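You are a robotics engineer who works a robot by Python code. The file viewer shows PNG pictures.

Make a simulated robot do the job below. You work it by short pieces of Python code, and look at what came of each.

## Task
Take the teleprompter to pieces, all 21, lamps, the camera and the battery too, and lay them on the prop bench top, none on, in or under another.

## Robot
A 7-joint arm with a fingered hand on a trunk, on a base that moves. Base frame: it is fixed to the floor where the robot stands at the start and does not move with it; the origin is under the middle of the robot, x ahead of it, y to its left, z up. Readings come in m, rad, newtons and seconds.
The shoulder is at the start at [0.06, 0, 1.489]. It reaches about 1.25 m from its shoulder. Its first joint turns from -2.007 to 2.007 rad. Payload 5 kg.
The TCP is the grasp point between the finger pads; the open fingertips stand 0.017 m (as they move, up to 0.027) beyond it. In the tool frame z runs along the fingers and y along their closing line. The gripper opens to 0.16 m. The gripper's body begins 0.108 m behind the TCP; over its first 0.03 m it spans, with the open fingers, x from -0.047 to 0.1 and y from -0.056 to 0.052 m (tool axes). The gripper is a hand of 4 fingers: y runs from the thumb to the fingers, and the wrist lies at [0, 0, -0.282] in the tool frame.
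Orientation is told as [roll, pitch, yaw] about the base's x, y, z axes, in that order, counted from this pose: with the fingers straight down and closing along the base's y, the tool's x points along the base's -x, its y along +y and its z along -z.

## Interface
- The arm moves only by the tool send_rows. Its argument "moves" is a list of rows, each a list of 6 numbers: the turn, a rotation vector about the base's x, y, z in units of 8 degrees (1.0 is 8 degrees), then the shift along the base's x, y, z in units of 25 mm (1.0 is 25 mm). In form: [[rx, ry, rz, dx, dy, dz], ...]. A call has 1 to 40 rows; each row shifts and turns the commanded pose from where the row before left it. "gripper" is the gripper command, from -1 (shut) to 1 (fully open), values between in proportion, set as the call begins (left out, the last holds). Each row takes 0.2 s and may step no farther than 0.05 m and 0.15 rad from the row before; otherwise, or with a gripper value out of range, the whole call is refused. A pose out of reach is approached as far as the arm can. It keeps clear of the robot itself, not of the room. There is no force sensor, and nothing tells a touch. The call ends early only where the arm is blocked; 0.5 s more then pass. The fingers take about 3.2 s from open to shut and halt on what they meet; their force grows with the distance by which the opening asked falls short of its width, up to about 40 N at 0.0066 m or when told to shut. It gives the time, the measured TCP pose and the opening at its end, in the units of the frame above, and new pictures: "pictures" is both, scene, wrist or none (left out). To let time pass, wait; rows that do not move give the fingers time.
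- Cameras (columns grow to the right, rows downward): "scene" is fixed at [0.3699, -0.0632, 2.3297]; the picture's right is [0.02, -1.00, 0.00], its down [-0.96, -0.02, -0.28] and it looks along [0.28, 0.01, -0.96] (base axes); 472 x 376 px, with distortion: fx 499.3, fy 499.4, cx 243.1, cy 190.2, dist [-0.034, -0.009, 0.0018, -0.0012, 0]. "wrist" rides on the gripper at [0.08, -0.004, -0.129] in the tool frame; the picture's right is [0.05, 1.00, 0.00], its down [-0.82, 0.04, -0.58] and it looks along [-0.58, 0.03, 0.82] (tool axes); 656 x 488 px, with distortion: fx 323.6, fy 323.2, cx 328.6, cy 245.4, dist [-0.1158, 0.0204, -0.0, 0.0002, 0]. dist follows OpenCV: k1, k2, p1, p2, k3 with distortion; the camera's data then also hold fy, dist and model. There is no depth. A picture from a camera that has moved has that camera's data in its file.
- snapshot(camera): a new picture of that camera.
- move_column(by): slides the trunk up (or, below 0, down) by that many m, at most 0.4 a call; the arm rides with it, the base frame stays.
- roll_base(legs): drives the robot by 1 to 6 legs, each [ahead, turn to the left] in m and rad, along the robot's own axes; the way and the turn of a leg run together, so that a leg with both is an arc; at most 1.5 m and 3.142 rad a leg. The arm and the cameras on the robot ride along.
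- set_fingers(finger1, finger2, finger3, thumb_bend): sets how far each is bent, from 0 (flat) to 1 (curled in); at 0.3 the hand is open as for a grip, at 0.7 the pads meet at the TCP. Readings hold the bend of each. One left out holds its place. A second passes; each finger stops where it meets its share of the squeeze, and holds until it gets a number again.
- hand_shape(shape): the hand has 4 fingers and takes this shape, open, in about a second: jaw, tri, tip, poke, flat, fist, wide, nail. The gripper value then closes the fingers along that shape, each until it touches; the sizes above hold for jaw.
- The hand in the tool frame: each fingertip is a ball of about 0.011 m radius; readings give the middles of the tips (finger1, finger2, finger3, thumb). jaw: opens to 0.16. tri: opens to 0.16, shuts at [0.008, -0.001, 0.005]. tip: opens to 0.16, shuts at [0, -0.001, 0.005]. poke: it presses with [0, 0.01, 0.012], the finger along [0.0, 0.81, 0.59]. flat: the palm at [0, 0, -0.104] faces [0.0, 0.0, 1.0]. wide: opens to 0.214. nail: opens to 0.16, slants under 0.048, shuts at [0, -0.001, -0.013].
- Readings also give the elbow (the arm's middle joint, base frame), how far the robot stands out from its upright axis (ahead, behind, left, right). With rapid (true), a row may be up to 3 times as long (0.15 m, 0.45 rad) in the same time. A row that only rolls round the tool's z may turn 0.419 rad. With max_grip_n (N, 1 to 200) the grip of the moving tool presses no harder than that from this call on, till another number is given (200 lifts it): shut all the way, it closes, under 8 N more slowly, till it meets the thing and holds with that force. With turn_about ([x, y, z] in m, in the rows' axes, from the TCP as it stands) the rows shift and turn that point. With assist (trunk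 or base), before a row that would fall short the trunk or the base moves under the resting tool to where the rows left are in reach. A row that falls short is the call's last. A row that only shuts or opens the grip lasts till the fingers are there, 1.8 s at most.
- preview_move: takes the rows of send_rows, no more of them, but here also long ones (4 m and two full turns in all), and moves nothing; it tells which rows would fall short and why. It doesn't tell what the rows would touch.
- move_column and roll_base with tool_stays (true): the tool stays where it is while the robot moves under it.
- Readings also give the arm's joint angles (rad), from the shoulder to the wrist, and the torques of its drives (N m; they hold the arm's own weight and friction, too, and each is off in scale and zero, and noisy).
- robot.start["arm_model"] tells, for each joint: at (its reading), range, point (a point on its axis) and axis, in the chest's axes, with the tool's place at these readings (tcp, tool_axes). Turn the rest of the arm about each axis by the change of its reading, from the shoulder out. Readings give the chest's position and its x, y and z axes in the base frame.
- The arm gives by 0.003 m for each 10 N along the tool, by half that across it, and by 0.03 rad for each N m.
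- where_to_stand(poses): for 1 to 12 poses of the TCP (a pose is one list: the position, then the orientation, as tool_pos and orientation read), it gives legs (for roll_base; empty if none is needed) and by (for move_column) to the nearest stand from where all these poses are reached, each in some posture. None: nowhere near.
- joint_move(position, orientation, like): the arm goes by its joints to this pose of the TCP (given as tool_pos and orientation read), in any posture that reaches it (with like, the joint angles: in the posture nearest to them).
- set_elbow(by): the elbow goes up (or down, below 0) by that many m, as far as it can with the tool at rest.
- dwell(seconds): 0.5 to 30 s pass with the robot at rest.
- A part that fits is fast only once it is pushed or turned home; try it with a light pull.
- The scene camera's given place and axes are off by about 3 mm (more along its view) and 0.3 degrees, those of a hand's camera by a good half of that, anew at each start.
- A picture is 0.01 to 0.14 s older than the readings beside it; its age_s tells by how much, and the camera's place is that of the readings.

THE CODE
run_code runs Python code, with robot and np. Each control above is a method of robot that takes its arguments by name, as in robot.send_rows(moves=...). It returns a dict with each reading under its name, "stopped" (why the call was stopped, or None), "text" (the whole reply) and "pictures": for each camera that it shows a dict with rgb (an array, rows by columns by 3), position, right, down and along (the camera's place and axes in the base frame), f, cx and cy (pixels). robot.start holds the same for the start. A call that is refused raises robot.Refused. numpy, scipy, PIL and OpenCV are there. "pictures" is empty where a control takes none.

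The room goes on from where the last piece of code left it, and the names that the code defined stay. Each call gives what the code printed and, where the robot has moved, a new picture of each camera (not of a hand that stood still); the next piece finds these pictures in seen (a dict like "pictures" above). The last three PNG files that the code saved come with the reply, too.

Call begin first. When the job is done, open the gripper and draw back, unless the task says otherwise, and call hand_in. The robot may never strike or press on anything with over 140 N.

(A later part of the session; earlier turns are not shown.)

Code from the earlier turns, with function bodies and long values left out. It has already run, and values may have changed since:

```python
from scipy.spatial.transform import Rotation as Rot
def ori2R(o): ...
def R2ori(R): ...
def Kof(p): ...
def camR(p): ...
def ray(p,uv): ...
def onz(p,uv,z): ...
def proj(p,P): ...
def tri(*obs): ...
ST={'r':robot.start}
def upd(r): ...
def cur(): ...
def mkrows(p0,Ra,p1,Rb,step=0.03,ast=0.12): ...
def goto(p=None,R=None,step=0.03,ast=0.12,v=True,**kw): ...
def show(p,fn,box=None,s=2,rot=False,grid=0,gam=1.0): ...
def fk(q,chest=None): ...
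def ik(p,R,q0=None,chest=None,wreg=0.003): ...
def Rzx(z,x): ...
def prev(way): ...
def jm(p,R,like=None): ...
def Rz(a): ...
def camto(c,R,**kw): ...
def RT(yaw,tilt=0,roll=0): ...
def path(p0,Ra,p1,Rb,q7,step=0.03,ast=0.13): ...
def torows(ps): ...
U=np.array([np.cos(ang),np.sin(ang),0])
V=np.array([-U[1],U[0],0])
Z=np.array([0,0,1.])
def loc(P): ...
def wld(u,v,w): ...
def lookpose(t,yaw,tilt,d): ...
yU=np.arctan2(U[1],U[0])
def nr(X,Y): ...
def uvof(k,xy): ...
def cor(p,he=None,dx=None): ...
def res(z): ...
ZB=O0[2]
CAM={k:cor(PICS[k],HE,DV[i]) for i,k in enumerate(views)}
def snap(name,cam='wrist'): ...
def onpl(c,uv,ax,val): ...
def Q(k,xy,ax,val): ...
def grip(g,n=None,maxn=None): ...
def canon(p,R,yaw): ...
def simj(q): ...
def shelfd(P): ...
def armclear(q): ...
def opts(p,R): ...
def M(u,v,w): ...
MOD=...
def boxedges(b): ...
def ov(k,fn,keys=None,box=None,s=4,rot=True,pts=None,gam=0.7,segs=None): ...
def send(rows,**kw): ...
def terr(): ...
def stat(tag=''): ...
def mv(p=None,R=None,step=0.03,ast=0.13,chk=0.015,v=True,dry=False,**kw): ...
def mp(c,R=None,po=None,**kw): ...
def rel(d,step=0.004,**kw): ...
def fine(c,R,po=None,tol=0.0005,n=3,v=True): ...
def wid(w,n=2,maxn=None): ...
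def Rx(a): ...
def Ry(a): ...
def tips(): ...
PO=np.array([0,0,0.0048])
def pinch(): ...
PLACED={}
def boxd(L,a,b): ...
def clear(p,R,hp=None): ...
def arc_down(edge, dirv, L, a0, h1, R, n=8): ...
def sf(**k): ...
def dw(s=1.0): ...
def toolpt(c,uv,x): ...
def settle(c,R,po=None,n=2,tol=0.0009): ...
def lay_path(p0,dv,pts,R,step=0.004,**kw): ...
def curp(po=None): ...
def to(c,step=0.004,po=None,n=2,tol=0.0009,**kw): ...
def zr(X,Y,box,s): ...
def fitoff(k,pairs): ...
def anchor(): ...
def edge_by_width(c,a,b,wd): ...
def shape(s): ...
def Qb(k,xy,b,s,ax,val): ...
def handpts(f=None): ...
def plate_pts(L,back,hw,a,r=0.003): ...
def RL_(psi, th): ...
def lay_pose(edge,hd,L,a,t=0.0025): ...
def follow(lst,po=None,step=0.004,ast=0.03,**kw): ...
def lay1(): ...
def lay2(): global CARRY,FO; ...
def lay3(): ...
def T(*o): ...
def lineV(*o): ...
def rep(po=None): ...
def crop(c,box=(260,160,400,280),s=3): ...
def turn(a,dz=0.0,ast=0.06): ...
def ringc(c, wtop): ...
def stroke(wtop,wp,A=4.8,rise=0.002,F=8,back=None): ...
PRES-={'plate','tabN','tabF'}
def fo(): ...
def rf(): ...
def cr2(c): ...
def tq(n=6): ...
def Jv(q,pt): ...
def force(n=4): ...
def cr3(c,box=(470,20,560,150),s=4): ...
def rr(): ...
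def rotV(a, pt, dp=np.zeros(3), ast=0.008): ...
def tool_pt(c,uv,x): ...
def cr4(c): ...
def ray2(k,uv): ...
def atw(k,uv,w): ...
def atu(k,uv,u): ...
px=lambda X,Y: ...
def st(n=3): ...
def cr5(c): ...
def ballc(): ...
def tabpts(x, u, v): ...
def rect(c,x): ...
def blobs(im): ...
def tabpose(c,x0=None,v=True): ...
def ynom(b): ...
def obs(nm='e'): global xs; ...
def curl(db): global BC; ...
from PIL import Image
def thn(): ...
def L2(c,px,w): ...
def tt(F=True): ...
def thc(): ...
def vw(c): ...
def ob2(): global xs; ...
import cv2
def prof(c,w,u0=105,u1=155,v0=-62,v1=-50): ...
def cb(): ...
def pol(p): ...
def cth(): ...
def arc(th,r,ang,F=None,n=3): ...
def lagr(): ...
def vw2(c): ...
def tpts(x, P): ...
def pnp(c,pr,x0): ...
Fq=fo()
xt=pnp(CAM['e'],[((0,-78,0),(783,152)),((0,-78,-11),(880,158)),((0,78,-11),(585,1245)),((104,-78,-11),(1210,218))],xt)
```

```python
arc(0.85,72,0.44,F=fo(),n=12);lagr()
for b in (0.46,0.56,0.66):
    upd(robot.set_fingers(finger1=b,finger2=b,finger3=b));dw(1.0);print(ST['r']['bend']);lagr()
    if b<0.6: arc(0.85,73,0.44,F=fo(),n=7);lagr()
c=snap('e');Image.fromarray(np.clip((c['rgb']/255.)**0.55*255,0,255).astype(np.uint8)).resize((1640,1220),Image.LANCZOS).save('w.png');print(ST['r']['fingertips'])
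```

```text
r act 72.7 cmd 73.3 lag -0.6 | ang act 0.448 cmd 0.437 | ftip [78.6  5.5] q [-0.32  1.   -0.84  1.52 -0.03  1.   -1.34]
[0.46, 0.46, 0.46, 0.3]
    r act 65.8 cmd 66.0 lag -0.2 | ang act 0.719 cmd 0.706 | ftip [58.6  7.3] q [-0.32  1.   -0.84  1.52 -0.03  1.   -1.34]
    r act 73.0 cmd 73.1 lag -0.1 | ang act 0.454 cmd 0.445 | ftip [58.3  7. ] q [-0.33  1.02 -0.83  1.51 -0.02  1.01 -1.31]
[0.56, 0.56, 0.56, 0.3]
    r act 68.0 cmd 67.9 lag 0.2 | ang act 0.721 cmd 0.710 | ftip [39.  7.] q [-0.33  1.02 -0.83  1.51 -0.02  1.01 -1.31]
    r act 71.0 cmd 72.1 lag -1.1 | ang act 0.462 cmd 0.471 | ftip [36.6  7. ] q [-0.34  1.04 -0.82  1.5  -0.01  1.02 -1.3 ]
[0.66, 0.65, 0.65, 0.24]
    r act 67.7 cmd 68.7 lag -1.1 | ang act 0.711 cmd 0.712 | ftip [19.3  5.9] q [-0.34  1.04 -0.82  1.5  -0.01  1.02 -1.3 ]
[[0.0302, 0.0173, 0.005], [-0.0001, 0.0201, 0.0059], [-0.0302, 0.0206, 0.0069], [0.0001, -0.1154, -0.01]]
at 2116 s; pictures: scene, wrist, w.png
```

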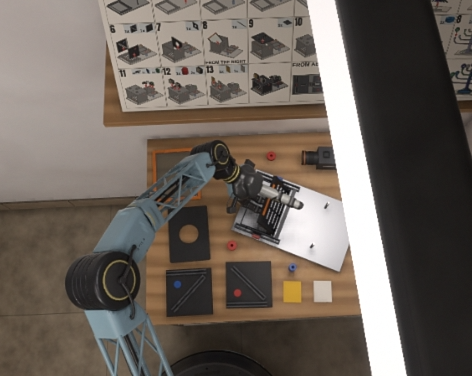

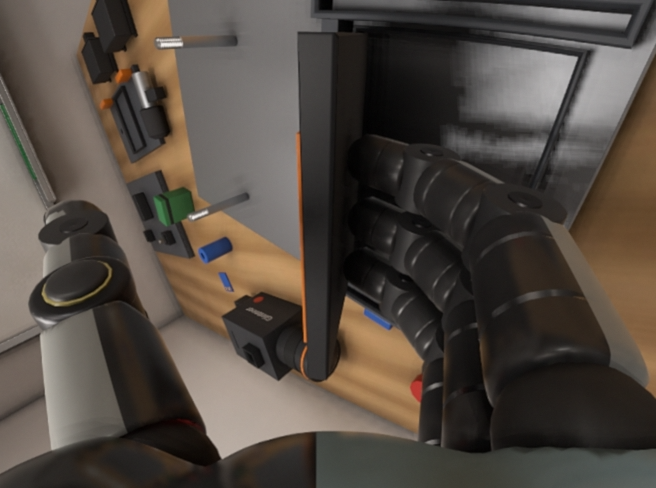

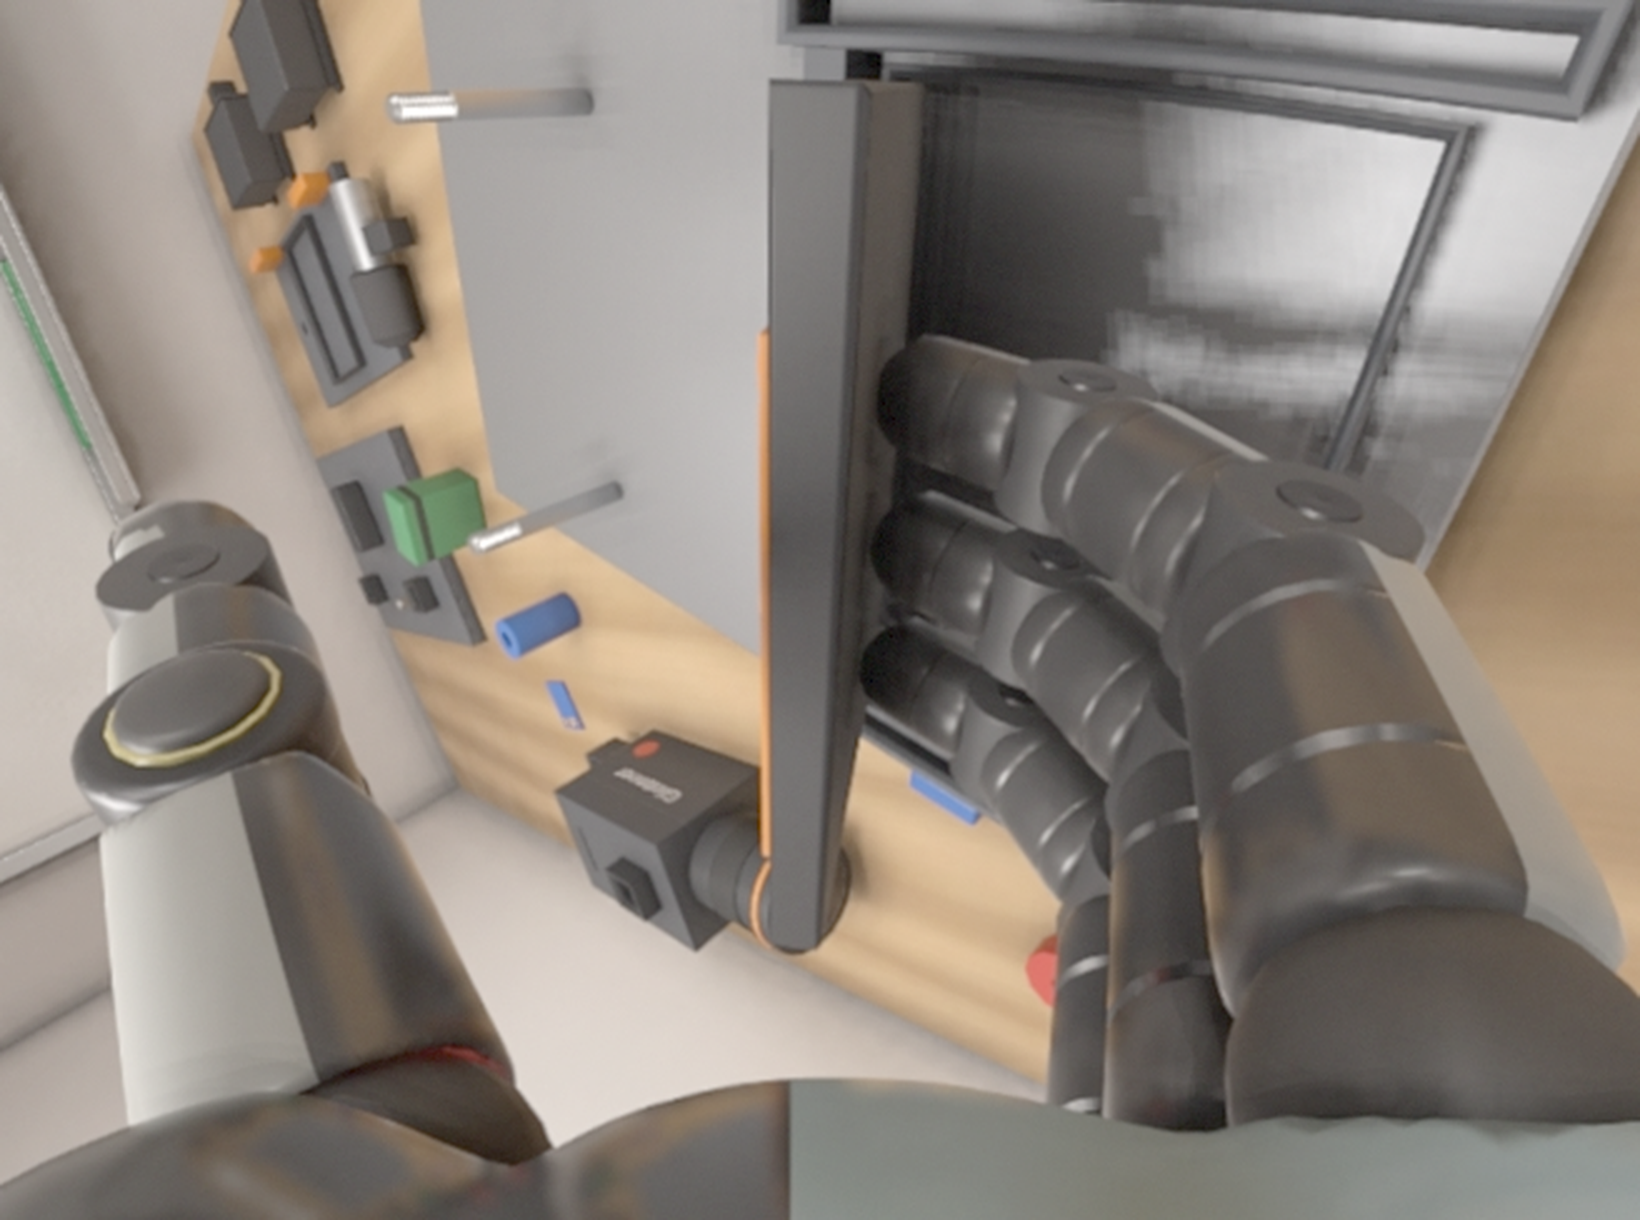

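```python
def pnp2(c,pr,x0,s=2.5):
    return pnp(c,[(p,((((a+.5)/s-.5)-256+.5)*3.5-.5,(((b+.5)/s-.5)+.5)*3.5-.5)) for p,(a,b) in pr],x0)
xt=pnp2(c,[((0,-78,0),(770,81)),((0,-78,-11),(866,84)),((0,78,0),(772,946)),((0,78,-11),(816,950)),((104,-78,-11),(924,86))],xt)
Pw,Q=tpts(xt,[(21,0,-21.5)]);print(loc(Pw[0])*1000,pol(Pw[0]))
a_=xt[3];Rt=RL_(yU+0.0,a_)
print(np.round(Q,3), np.round(np.array([U,V,Z])@Rt,3))
```

```text
rms 0.85 [ 78.3   0.3 109.9] [58.  -0.3  1.2]
balls in tablet frame [[39.7, -32.0, -18.7], [41.3, -1.6, -20.8], [42.7, 28.5, -20.6], [3.4, -3.9, 110.2]]
[71.2661  0.0705 80.7196] (np.float64(87.52794025888241), np.float64(0.7634683408739461))
[[ 0.53  -0.021  0.847]
 [ 0.007  1.     0.02 ]
 [-0.848 -0.004  0.53 ]] [[-0.    -0.848  0.531]
 [-1.     0.    -0.   ]
 [ 0.    -0.531 -0.848]]
at 2116 s; pictures: none, as the robot has not moved
```

```python
arc(1.0,87,0.75,F=fo(),n=10);lagr()
sf(thumb_bend=0.58);dw(2.5);print(ST['r']['bend'],ST['r']['fingertips'])
c=snap('e');Image.fromarray(np.clip((c['rgb']/255.)**0.55*255,0,255).astype(np.uint8)).resize((1640,1220),Image.LANCZOS).save('w.png')
```

```text
r act 86.0 cmd 86.3 lag -0.4 | ang act 0.767 cmd 0.775 | ftip [17.   6.1] q [-0.28  0.95 -0.76  1.52  0.05  0.99 -1.37]
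sf {'thumb_bend': 0.58} w 0.0638 [0.69, 0.66, 0.66, 0.56] [[0.0304, 0.0135, 0.0049], [0.0005, 0.0191, 0.0064], [-0.0301, 0.0185, 0.0069], [0.0004, -0.058, 0.0089]]
[0.69, 0.66, 0.66, 0.57] [[0.0304, 0.0135, 0.0049], [0.0005, 0.0191, 0.0064], [-0.0301, 0.0185, 0.0069], [0.0003, -0.0393, 0.0034]]
at 2122 s; pictures: scene, wrist, w.png
```

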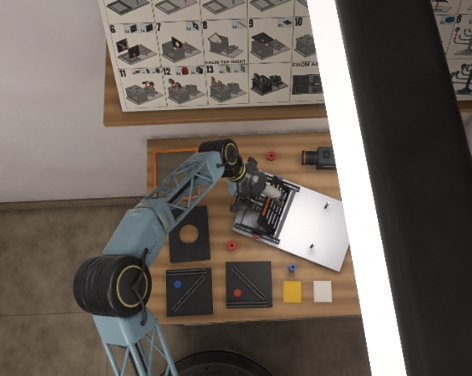

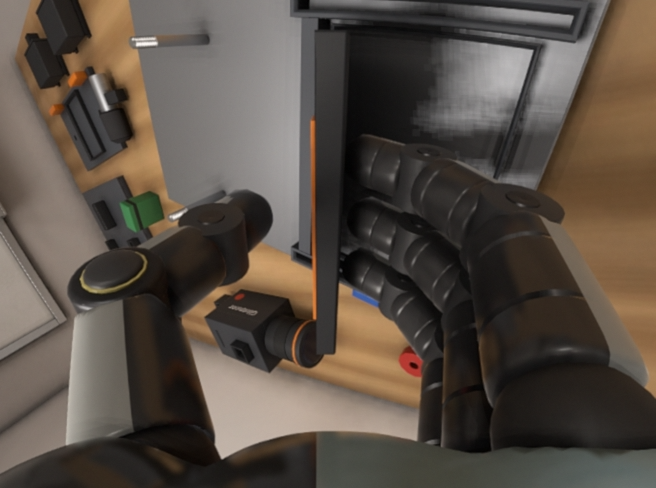

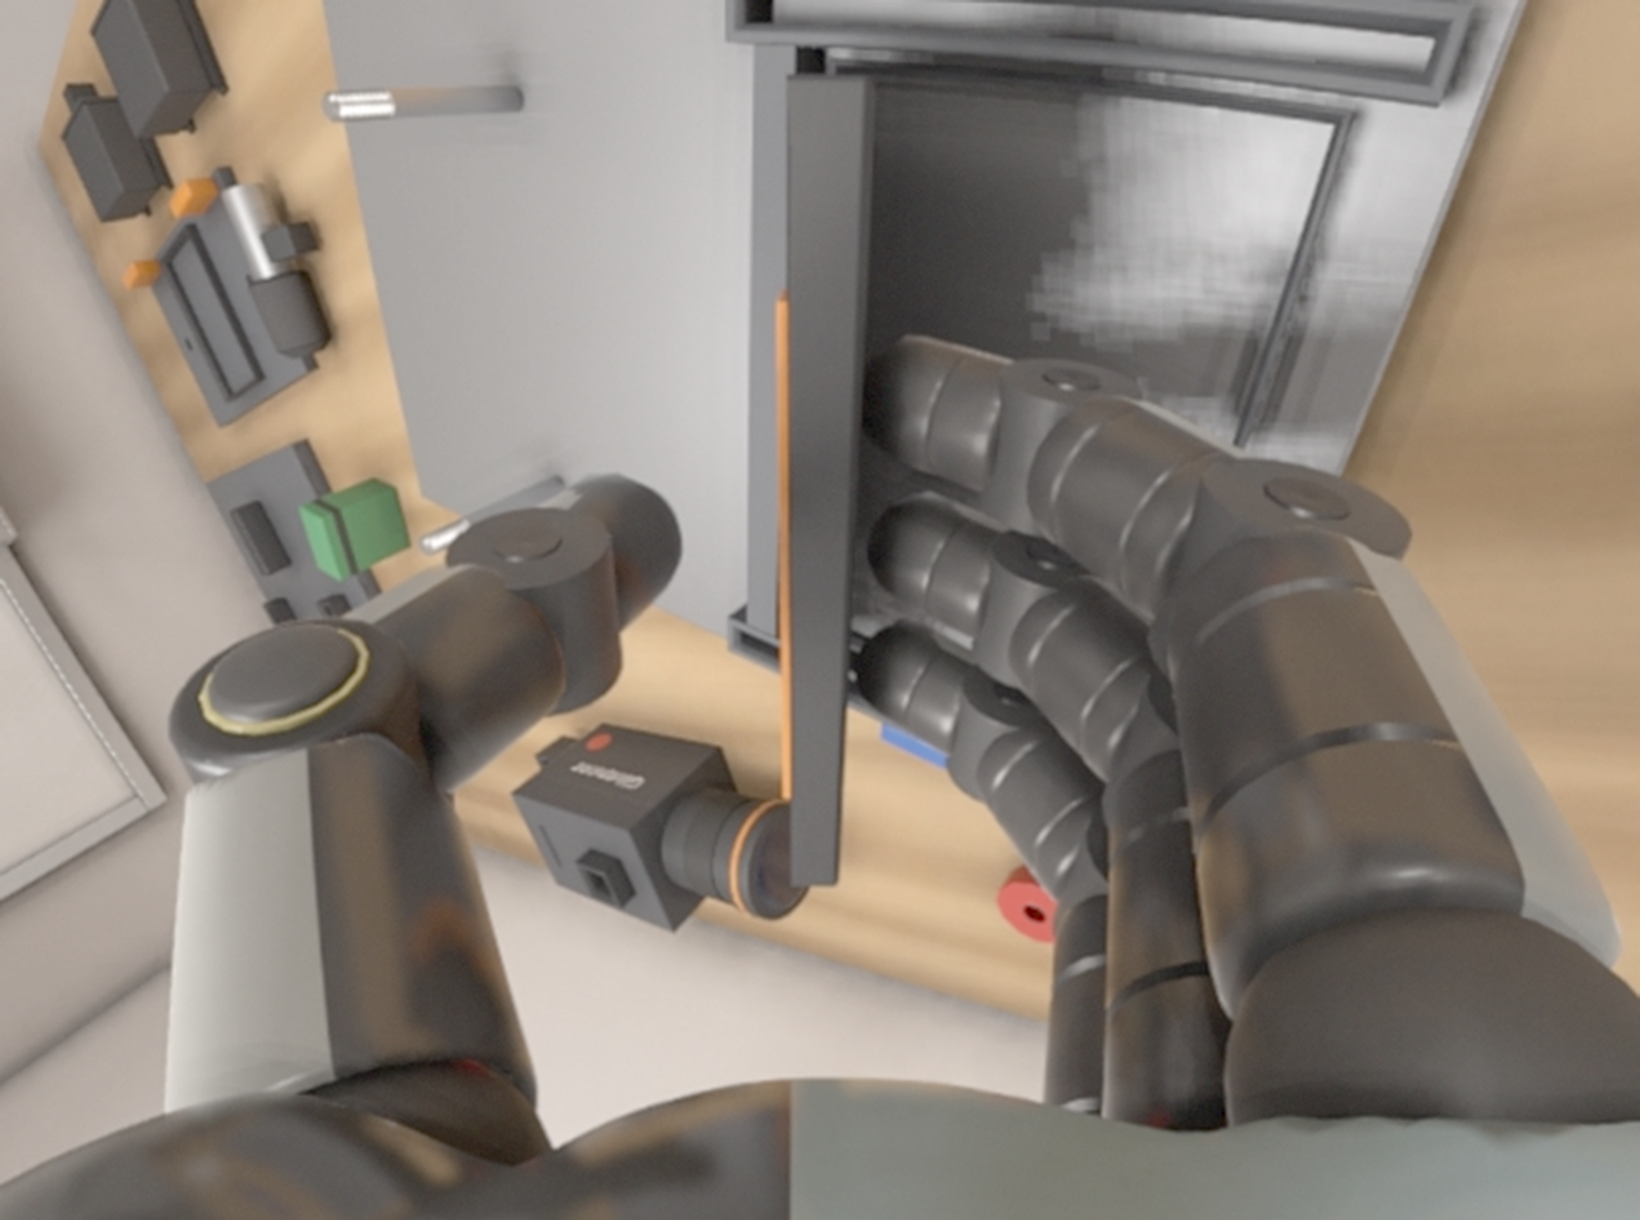

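```python
sf(thumb_bend=0.68);dw(1.5);print(ST['r']['bend'],ST['r']['fingertips'])
grip(-1,3,35);dw(1.5);print(ST['r']['gripper_width'],ST['r']['bend'],ST['r']['fingertips']);stat()
c=snap('e');Image.fromarray(np.clip((c['rgb']/255.)**0.55*255,0,255).astype(np.uint8)).resize((1640,1220),Image.LANCZOS).save('w.png')
print(PLACED); print(PO)
```

```text
sf {'thumb_bend': 0.68} w 0.029 [0.69, 0.66, 0.66, 0.67] [[0.0304, 0.0135, 0.0049], [0.0005, 0.0191, 0.0064], [-0.0301, 0.0185, 0.0069], [-0.0003, -0.0172, 0.0038]]
[0.68, 0.66, 0.66, 0.69] [[0.0294, 0.0155, 0.0055], [0.0005, 0.0191, 0.0064], [-0.0301, 0.0185, 0.0069], [-0.0005, -0.0158, 0.0051]]
0.0084 [0.68, 0.68, 0.68, 0.69] [[0.0297, 0.0147, 0.0061], [-0.0003, 0.0147, 0.0057], [-0.0302, 0.015, 0.0057], [0.0004, -0.0125, 0.0033]]
 pinch [ 0.7629 -0.1379  0.8707] loc [84.7  0.8 90.2] err [0.4 1.  0.4] [-0.008 -0.     0.006] w 0.0084 q [-0.28  0.95 -0.76  1.52  0.05  1.   -1.37] t 2128.1
{'gelN': (0.467, 0.535, -0.338, -0.282, 0.004), 'lampN': (0.49, 0.568, -0.671, -0.606, 0.028), 'gelF': (0.462, 0.532, -0.247, -0.19, 0.004), 'lampF': (0.478, 0.559, -0.556, -0.492, 0.028), 'tally': (0.478, 0.502, -0.442, -0.418, 0.03), 'mic': (0.6, 0.69, -0.508, -0.45, 0.03), 'batt': (0.752, 0.8, -0.527, -0.482, 0.047), 'camera': (0.897, 0.956, -0.41, -0.245, 0.073), 'card': (0.88, 0.92, -0.5, -0.46, 0.003), 'roof': (0.722, 0.885, -0.775, -0.565, 0.01), 'back': (0.578, 0.766, 0.038, 0.184, 0.006), 'sideN': (0.452, 0.597, -0.158, -0.008, 0.012), 'sideF': (0.42, 0.573, 0.02, 0.175, 0.012), 'nutN': (0.92, 0.952, -0.166, -0.134, 0.01), 'nutF': (0.621, 0.653, -0.046, -0.014, 0.01), 'roofh': (0.755, 0.87, -0.75, -0.59, 0.031), 'plate': (0.58, 0.704, -0.703, -0.516, 0.024), 'spN': (0.56, 0.584, -0.227, -0.203, 0.042), 'spF': (0.823, 0.847, -0.442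, -0.418, 0.042), 'glass': (0.778, 0.968, 0.076, 0.243, 0.005)}
[0.     0.     0.0048]
at 2128 s; pictures: scene, wrist, w.png
```

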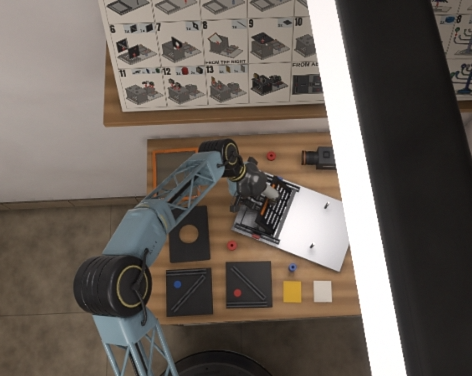

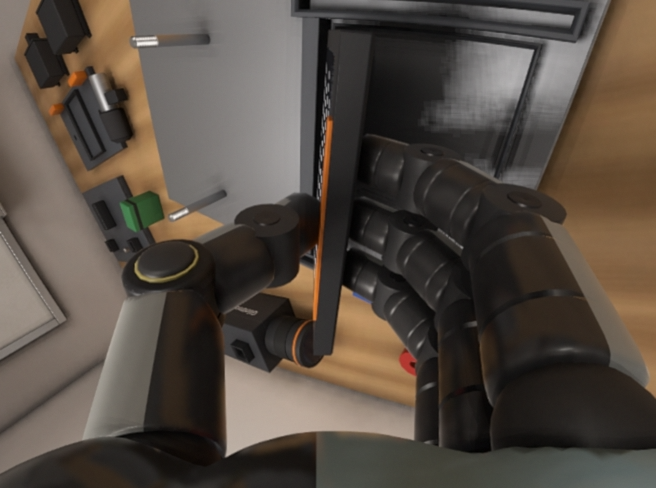

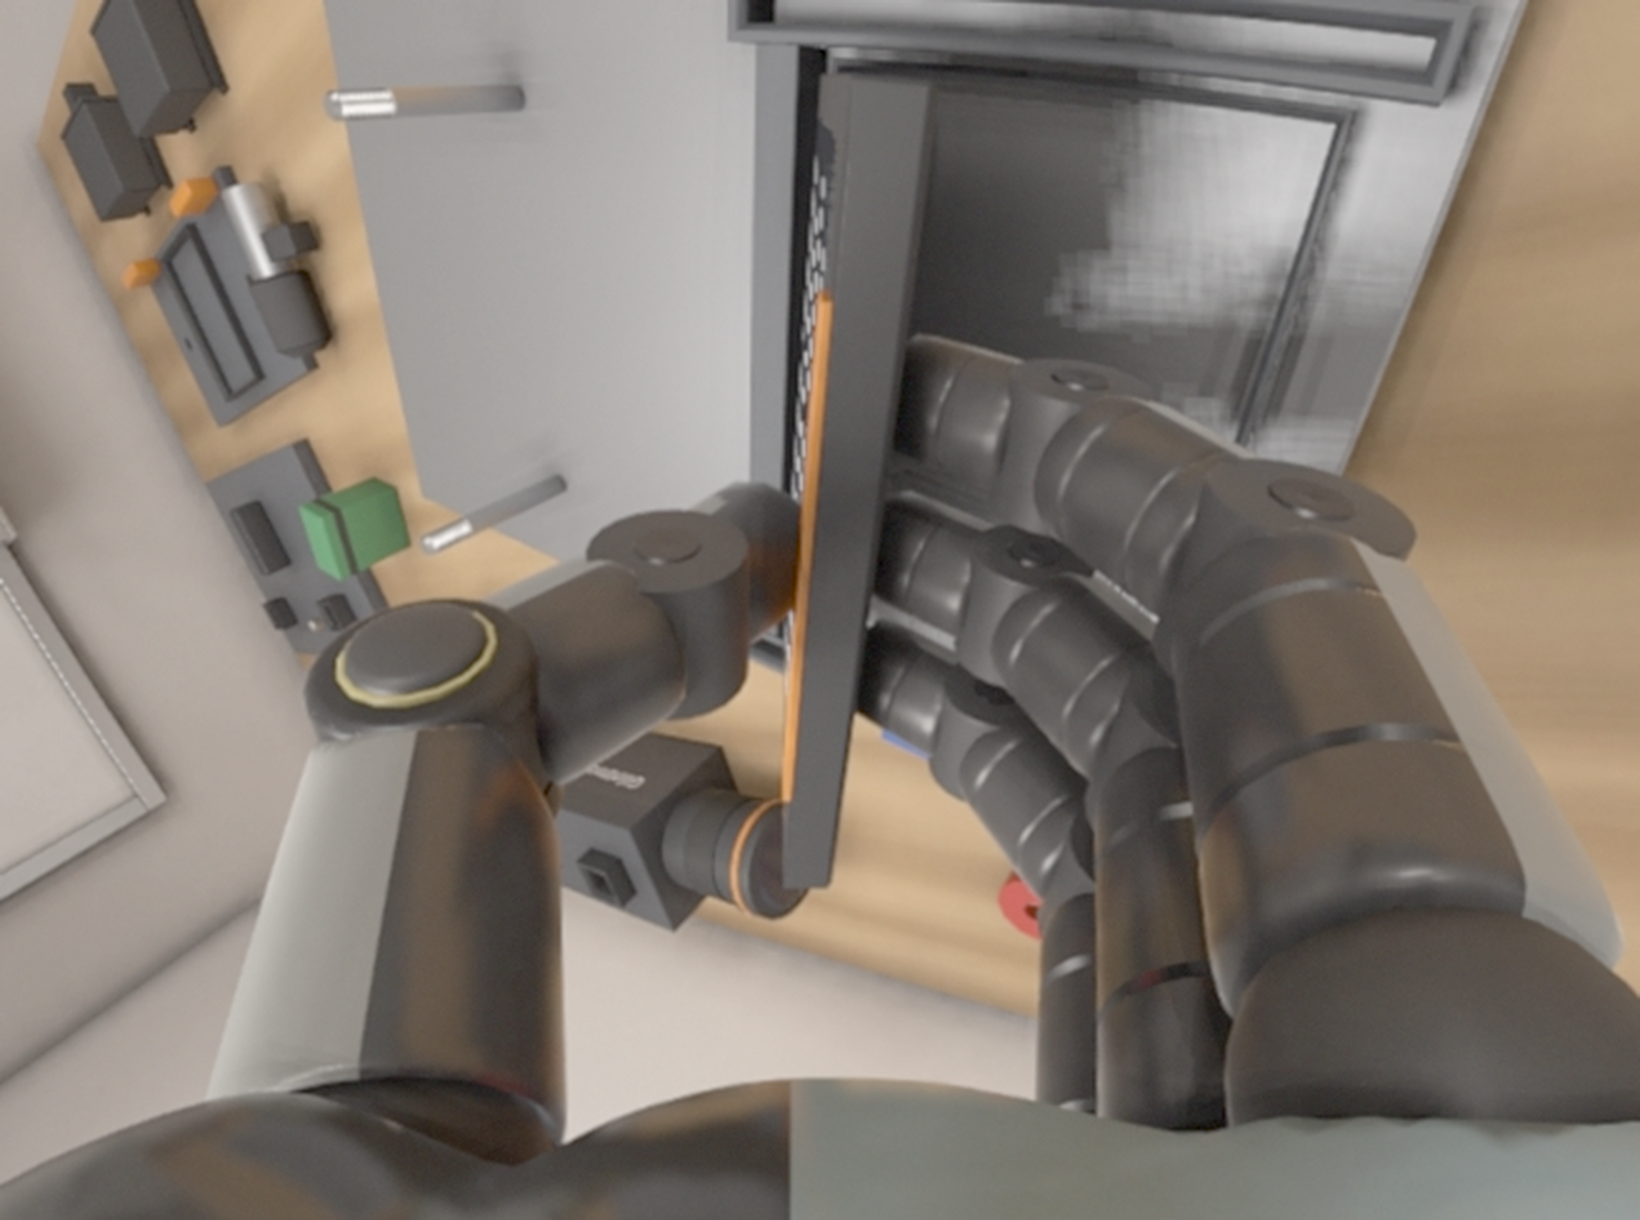

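```python
anchor();rel(Z*0.008-U*0.003,step=0.002);print(ST['r']['gripper_width'])
rel(Z*0.022-U*0.006,step=0.004);dw(1.0);print(ST['r']['gripper_width'],ST['r']['fingertips'])
c=snap('e');Image.fromarray(np.clip((c['rgb']/255.)**0.55*255,0,255).astype(np.uint8)).resize((1640,1220),Image.LANCZOS).save('w.png')
```

```text
pinch [ 0.7634 -0.1355  0.8793] loc [82.2  0.5 98.8] err [ 0.6 -0.4  0.6] [-0.008 -0.     0.006] w 0.0085 q [-0.28  0.94 -0.76  1.51  0.04  1.01 -1.37] t 2129.7
0.0085
 pinch [ 0.7662 -0.1294  0.902 ] loc [ 75.5   0.9 121.5] err [-0.1  0.1  1.3] [-0.008 -0.     0.006] w 0.0084 q [-0.3   0.92 -0.78  1.5   0.05  1.05 -1.38] t 2131.3
0.0084 [[0.0295, 0.0159, 0.0051], [-0.0003, 0.0147, 0.0057], [-0.0302, 0.015, 0.0057], [0.0004, -0.0125, 0.0033]]
at 2132 s; pictures: scene, wrist, w.png
```

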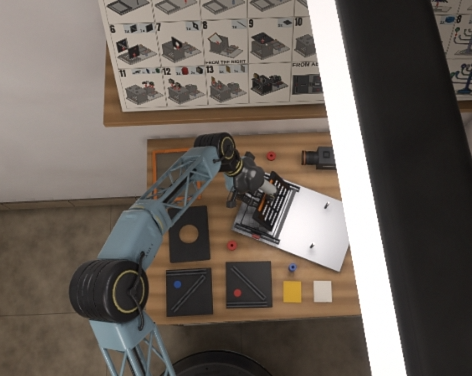

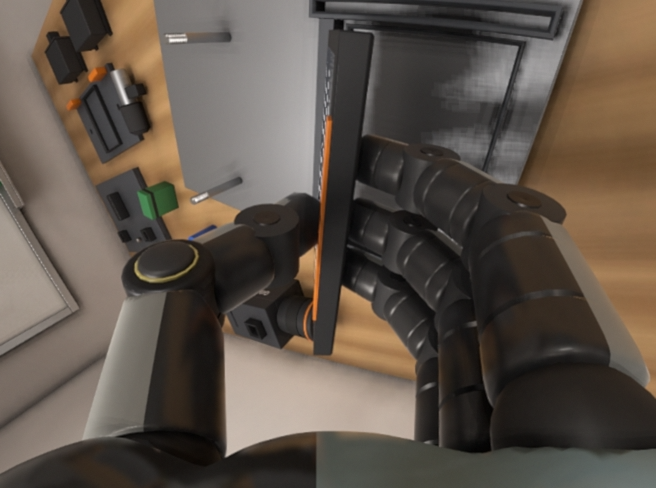

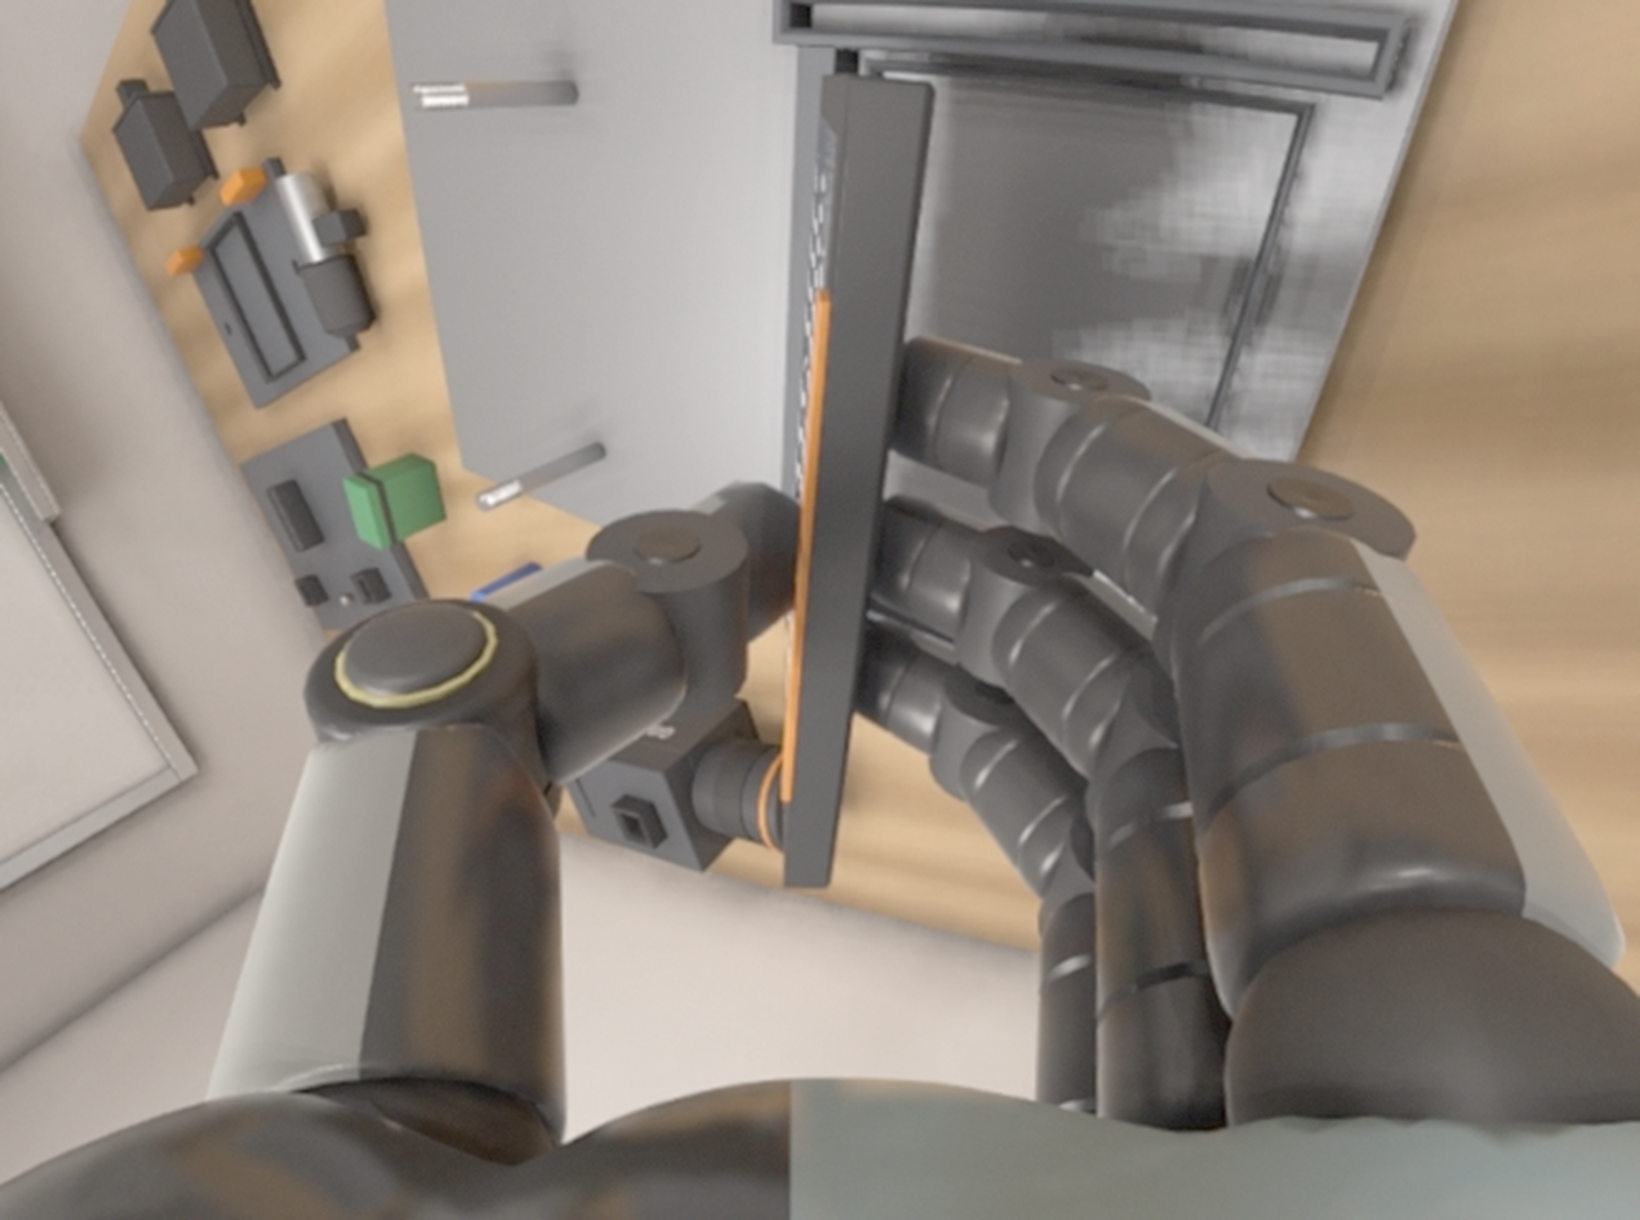

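```python
xt=pnp2(c,[((0,-78,0),(846,79)),((0,-78,-11),(932,86)),((0,78,0),(784,884)),((0,78,-11),(829,885)),((104,-78,0),(828,73))],[65,0,140,1.0,0,0])
p,R=cur();CT=[(a,v,n) for a in(0,104) for v in(-78,78) for n in(0,-11)]
TT=(tpts(xt,CT)[0]-p)@R;print(np.round(TT*1000,1))
s_=snap('s','scene')
xs_=np.arange(1.06,0.70,-0.0004);ys_=np.arange(0.28,-0.22,-0.0004);YY,XX=np.meshgrid(ys_,xs_)
q=proj(s_,np.c_[XX.ravel(),YY.ravel(),np.full(XX.size,ZB+0.005)]).astype(np.float32)
# use the earlier scene picture in which the arm hid less
im=cv2.remap(s_['rgb'],q[:,0].reshape(XX.shape),q[:,1].reshape(XX.shape),cv2.INTER_CUBIC).copy()
psi=-1.52;hd=np.array([np.cos(psi),np.sin(psi),0]);sd=np.array([np.sin(psi),-np.cos(psi),0]);edge=np.array([0.897,-0.052,ZB])
def w2i(P): return (int((0.28-P[1])/0.0004),int((1.06-P[0])/0.0004))
cv2.polylines(im,[np.array([w2i(edge+sd*a-hd*b) for a,b in[(0.078,0),(-0.078,0),(-0.078,0.104),(0.078,0.104)]])],True,(0,255,0),2)
cv2.polylines(im,[np.array([w2i(M(u,v,0)) for u,v in[(3,-100),(3,100),(150,100)]])],False,(255,0,255),1)
g=PLACED['glass'];cv2.rectangle(im,w2i((g[0],g[2])),w2i((g[1],g[3])),(0,200,255),1)
Image.fromarray(im).save('w.png');print(MOD['base'])
```

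```text
rms 0.45 [ 68.7   1.8 140.8] [56.5  0.3 -1. ]
balls in tablet frame [[20.3, -30.7, -17.5], [20.8, -0.8, -17.1], [20.8, 29.0, -18.2], [18.8, -0.8, 10.1]]
[[ 77.3  -0.1 -15.5]
 [ 77.   10.9 -15.3]
 [-78.7  -4.2 -15.3]
 [-79.    6.8 -15.1]
 [ 77.4  -1.4  88.5]
 [ 77.2   9.6  88.7]
 [-78.5  -5.6  88.7]
 [-78.8   5.4  88.9]]
(0, 358, -107.5, 107.5, 0, 12)
at 2132 s; pictures: w.png
```

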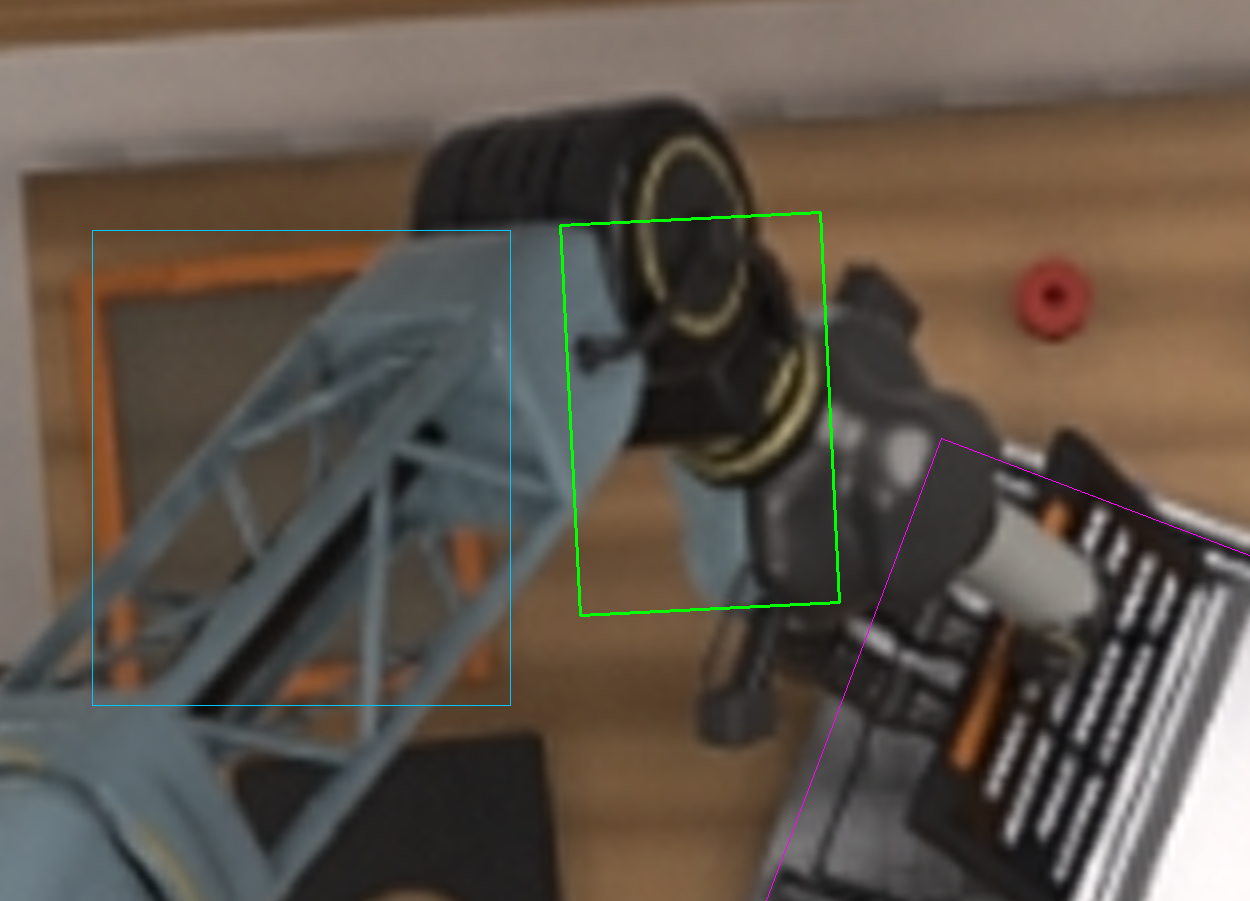

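```python
print(PRES,{k:MOD[k] for k in PRES})
CARRY=[np.r_[t,0.002] for t in TT]
E=TT[[5,7]].mean(0);edge=np.array([0.897,-0.049,ZB]);L=0.084
PRES_=PRES
rel(Z*0.02,step=0.005,v=False)
def RE(th): return RL_(psi,th)@Rot.from_rotvec([0,0,-0.02]).as_matrix()
print(np.round(((RE(0.8)@(TT[5]-TT[7]))*1000),1))
mp(edge+Z*0.06,RE(0.9),po=E,step=0.01,ast=0.04,dry=True)
mp(edge+Z*0.06,RE(0.9),po=E,step=0.01,ast=0.04,chk=0.01)
mp(edge+Z*0.012,RE(0.8),po=E,step=0.006,ast=0.03,chk=0.004);dw(0.5)
print(curp(E)-edge,ST['r']['gripper_width'])
c=snap('e');Image.fromarray(np.clip((c['rgb']/255.)**0.55*255,0,255).astype(np.uint8)).resize((1640,1220),Image.LANCZOS).save('w.png')
```

```text
{'pinN', 'tab', 'base', 'pinF'} {'pinN': (246, 255, -73, -64, 12, 76), 'tab': (7, 153, -99, 99, 12, 27), 'base': (0, 358, -107.5, 107.5, 0, 12), 'pinF': (246, 255, 64, 73, 12, 76)}
[-155.8   -7.    -0.6]
{'tp': 0.031, 'placed': 0.056, 'shelf': 0.164, 'wall': 0.035, 'rwall': 0.59, 'bench': 0.058} -0.35721035683228175
every row is in reach
 pinch [0.8919 0.0003 0.9088] loc [-90.3  72.7 128.3] err [-0.3 -2.1 -0.8] [ 0.    -0.001  0.004] w 0.0079 q [-0.39  1.03 -0.72  1.23 -0.08  1.06 -1.5 ] t 2138.5
 pinch [0.8925 0.0073 0.8575] loc [-97.   70.8  77. ] err [-1.  -1.3  1.1] [-0.006 -0.006  0.009] w 0.0078 q [-0.43  1.14 -0.74  1.21 -0.12  1.04 -1.41] t 2140.7
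[-0.0011  0.0015  0.0133] 0.0074
at 2141 s; pictures: scene, wrist, w.png
```

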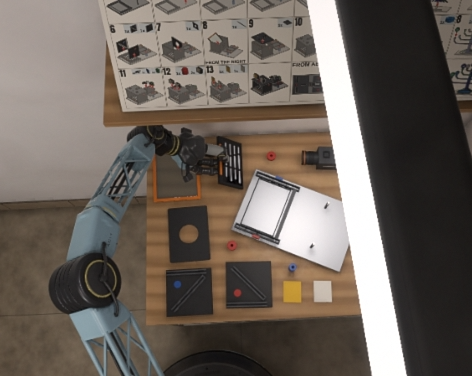

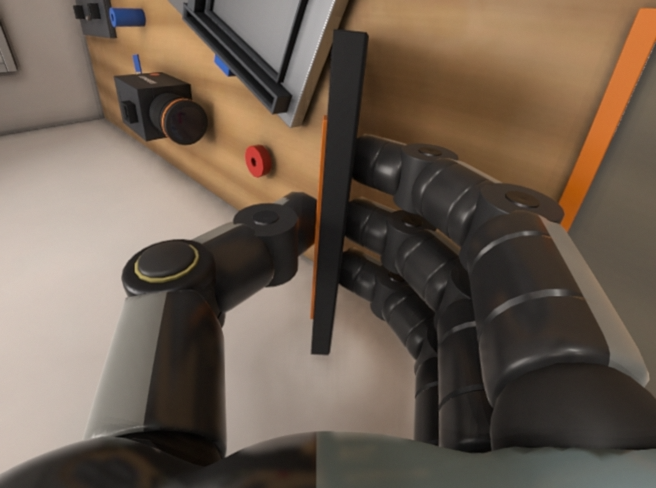

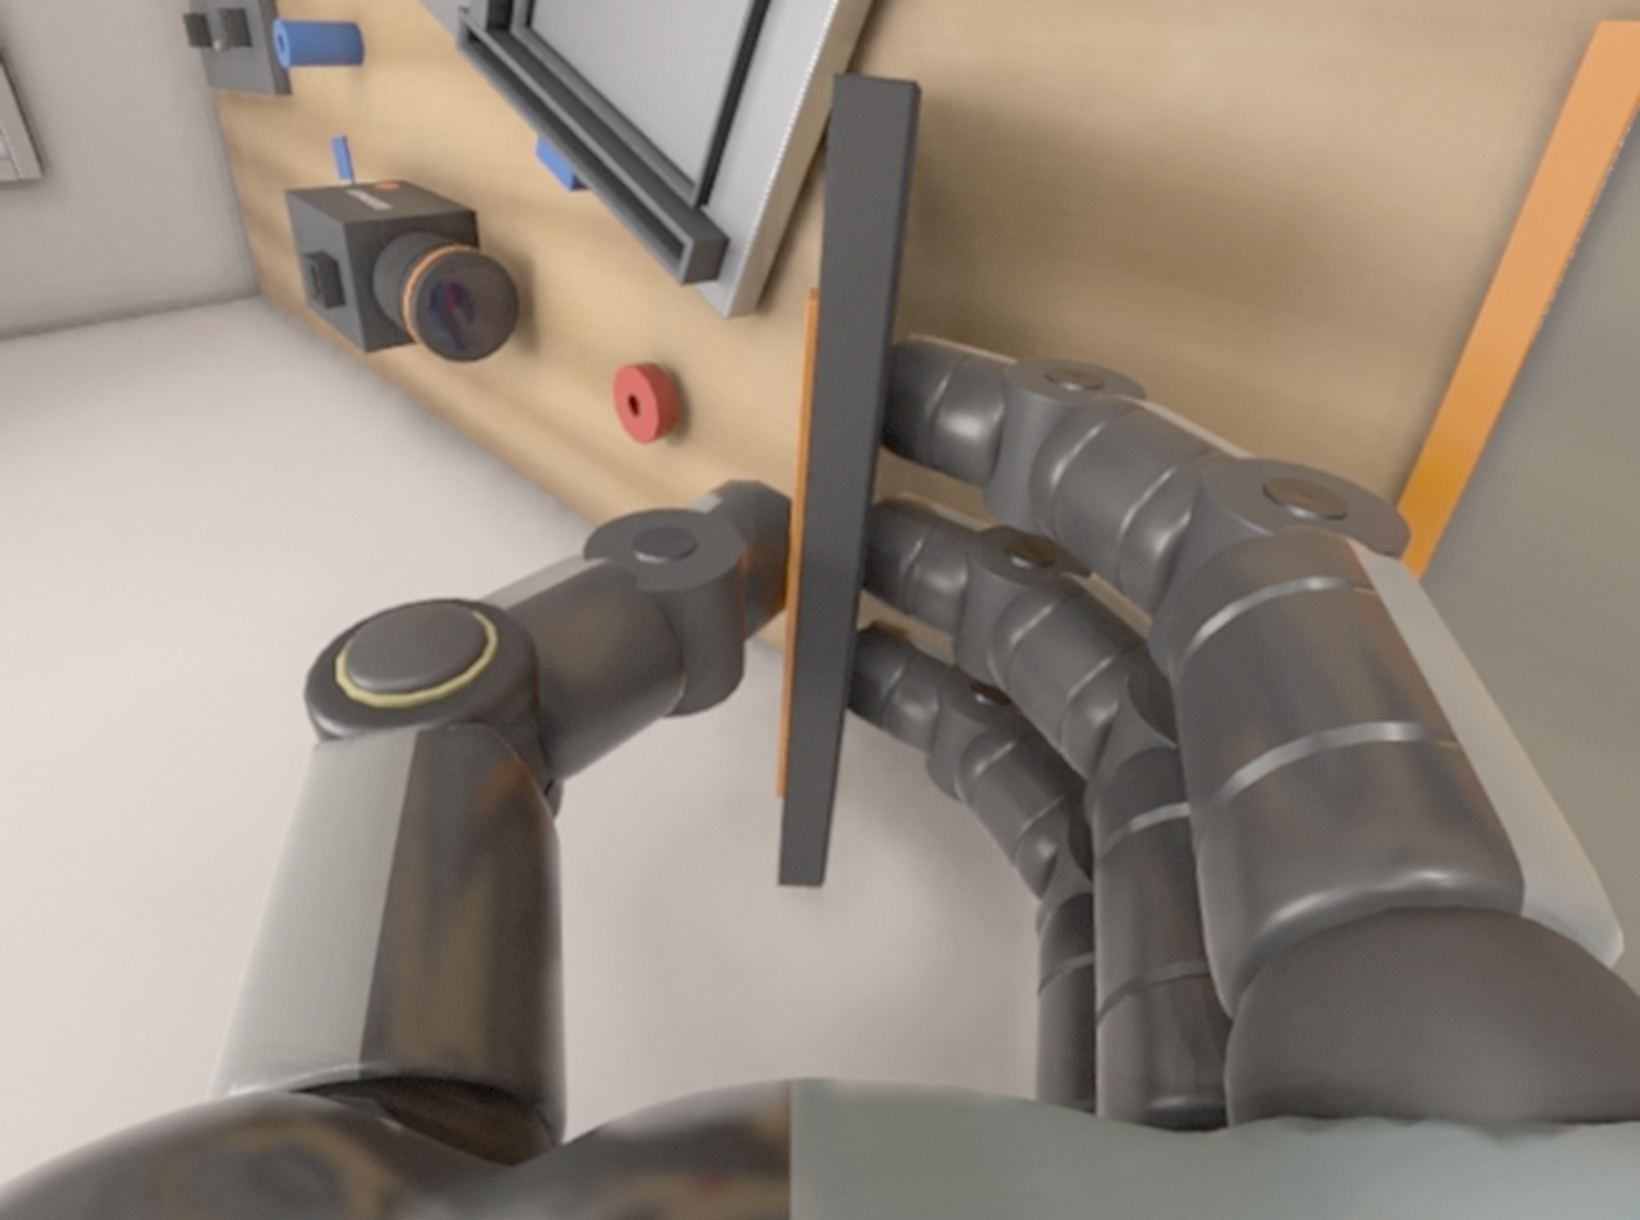

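```python
anchor()
follow([(edge+Z*0.004,RE(0.78)),(edge,RE(0.72))],po=E,step=0.002,ast=0.02)
follow([(edge-Z*0.001,RE(0.62)),(edge-Z*0.001,RE(0.52))],po=E,step=0.002,ast=0.02,max_grip_n=14)
print(curp(E)-edge,ST['r']['gripper_width'],ST['r']['fingertips'],curp(fo())-edge)
c=snap('e');Image.fromarray(np.clip((c['rgb']/255.)**0.55*255,0,255).astype(np.uint8)).resize((1640,1220),Image.LANCZOS).save('w.png')
```

```text
min hand clearance 0.0372
followed pinch [0.8933 0.007  0.8385] loc [-96.9  71.6  58. ] err [ 2.5  1.2 -1.9] [-0.009 -0.007  0.005] w 0.0074 q [-0.47  1.2  -0.79  1.19 -0.13  1.05 -1.38] t 2143.7
min hand clearance 0.0132
followed pinch [0.8939 0.0183 0.8253] loc [-107.7   68.1   44.8] err [ 1.5  2.1 -1.7] [-0.01  -0.003  0.005] w 0.008 q [-0.52  1.33 -0.86  1.13 -0.2   1.12 -1.27] t 2146.3
[ 0.0012 -0.0021 -0.0028] 0.008 [[0.0305, 0.0158, 0.0042], [0.0003, 0.0145, 0.0059], [-0.0292, 0.0137, 0.0065], [0.0003, -0.0155, 0.0036]] [-0.0041  0.0734  0.0324]
at 2146 s; pictures: scene, wrist, w.png
```

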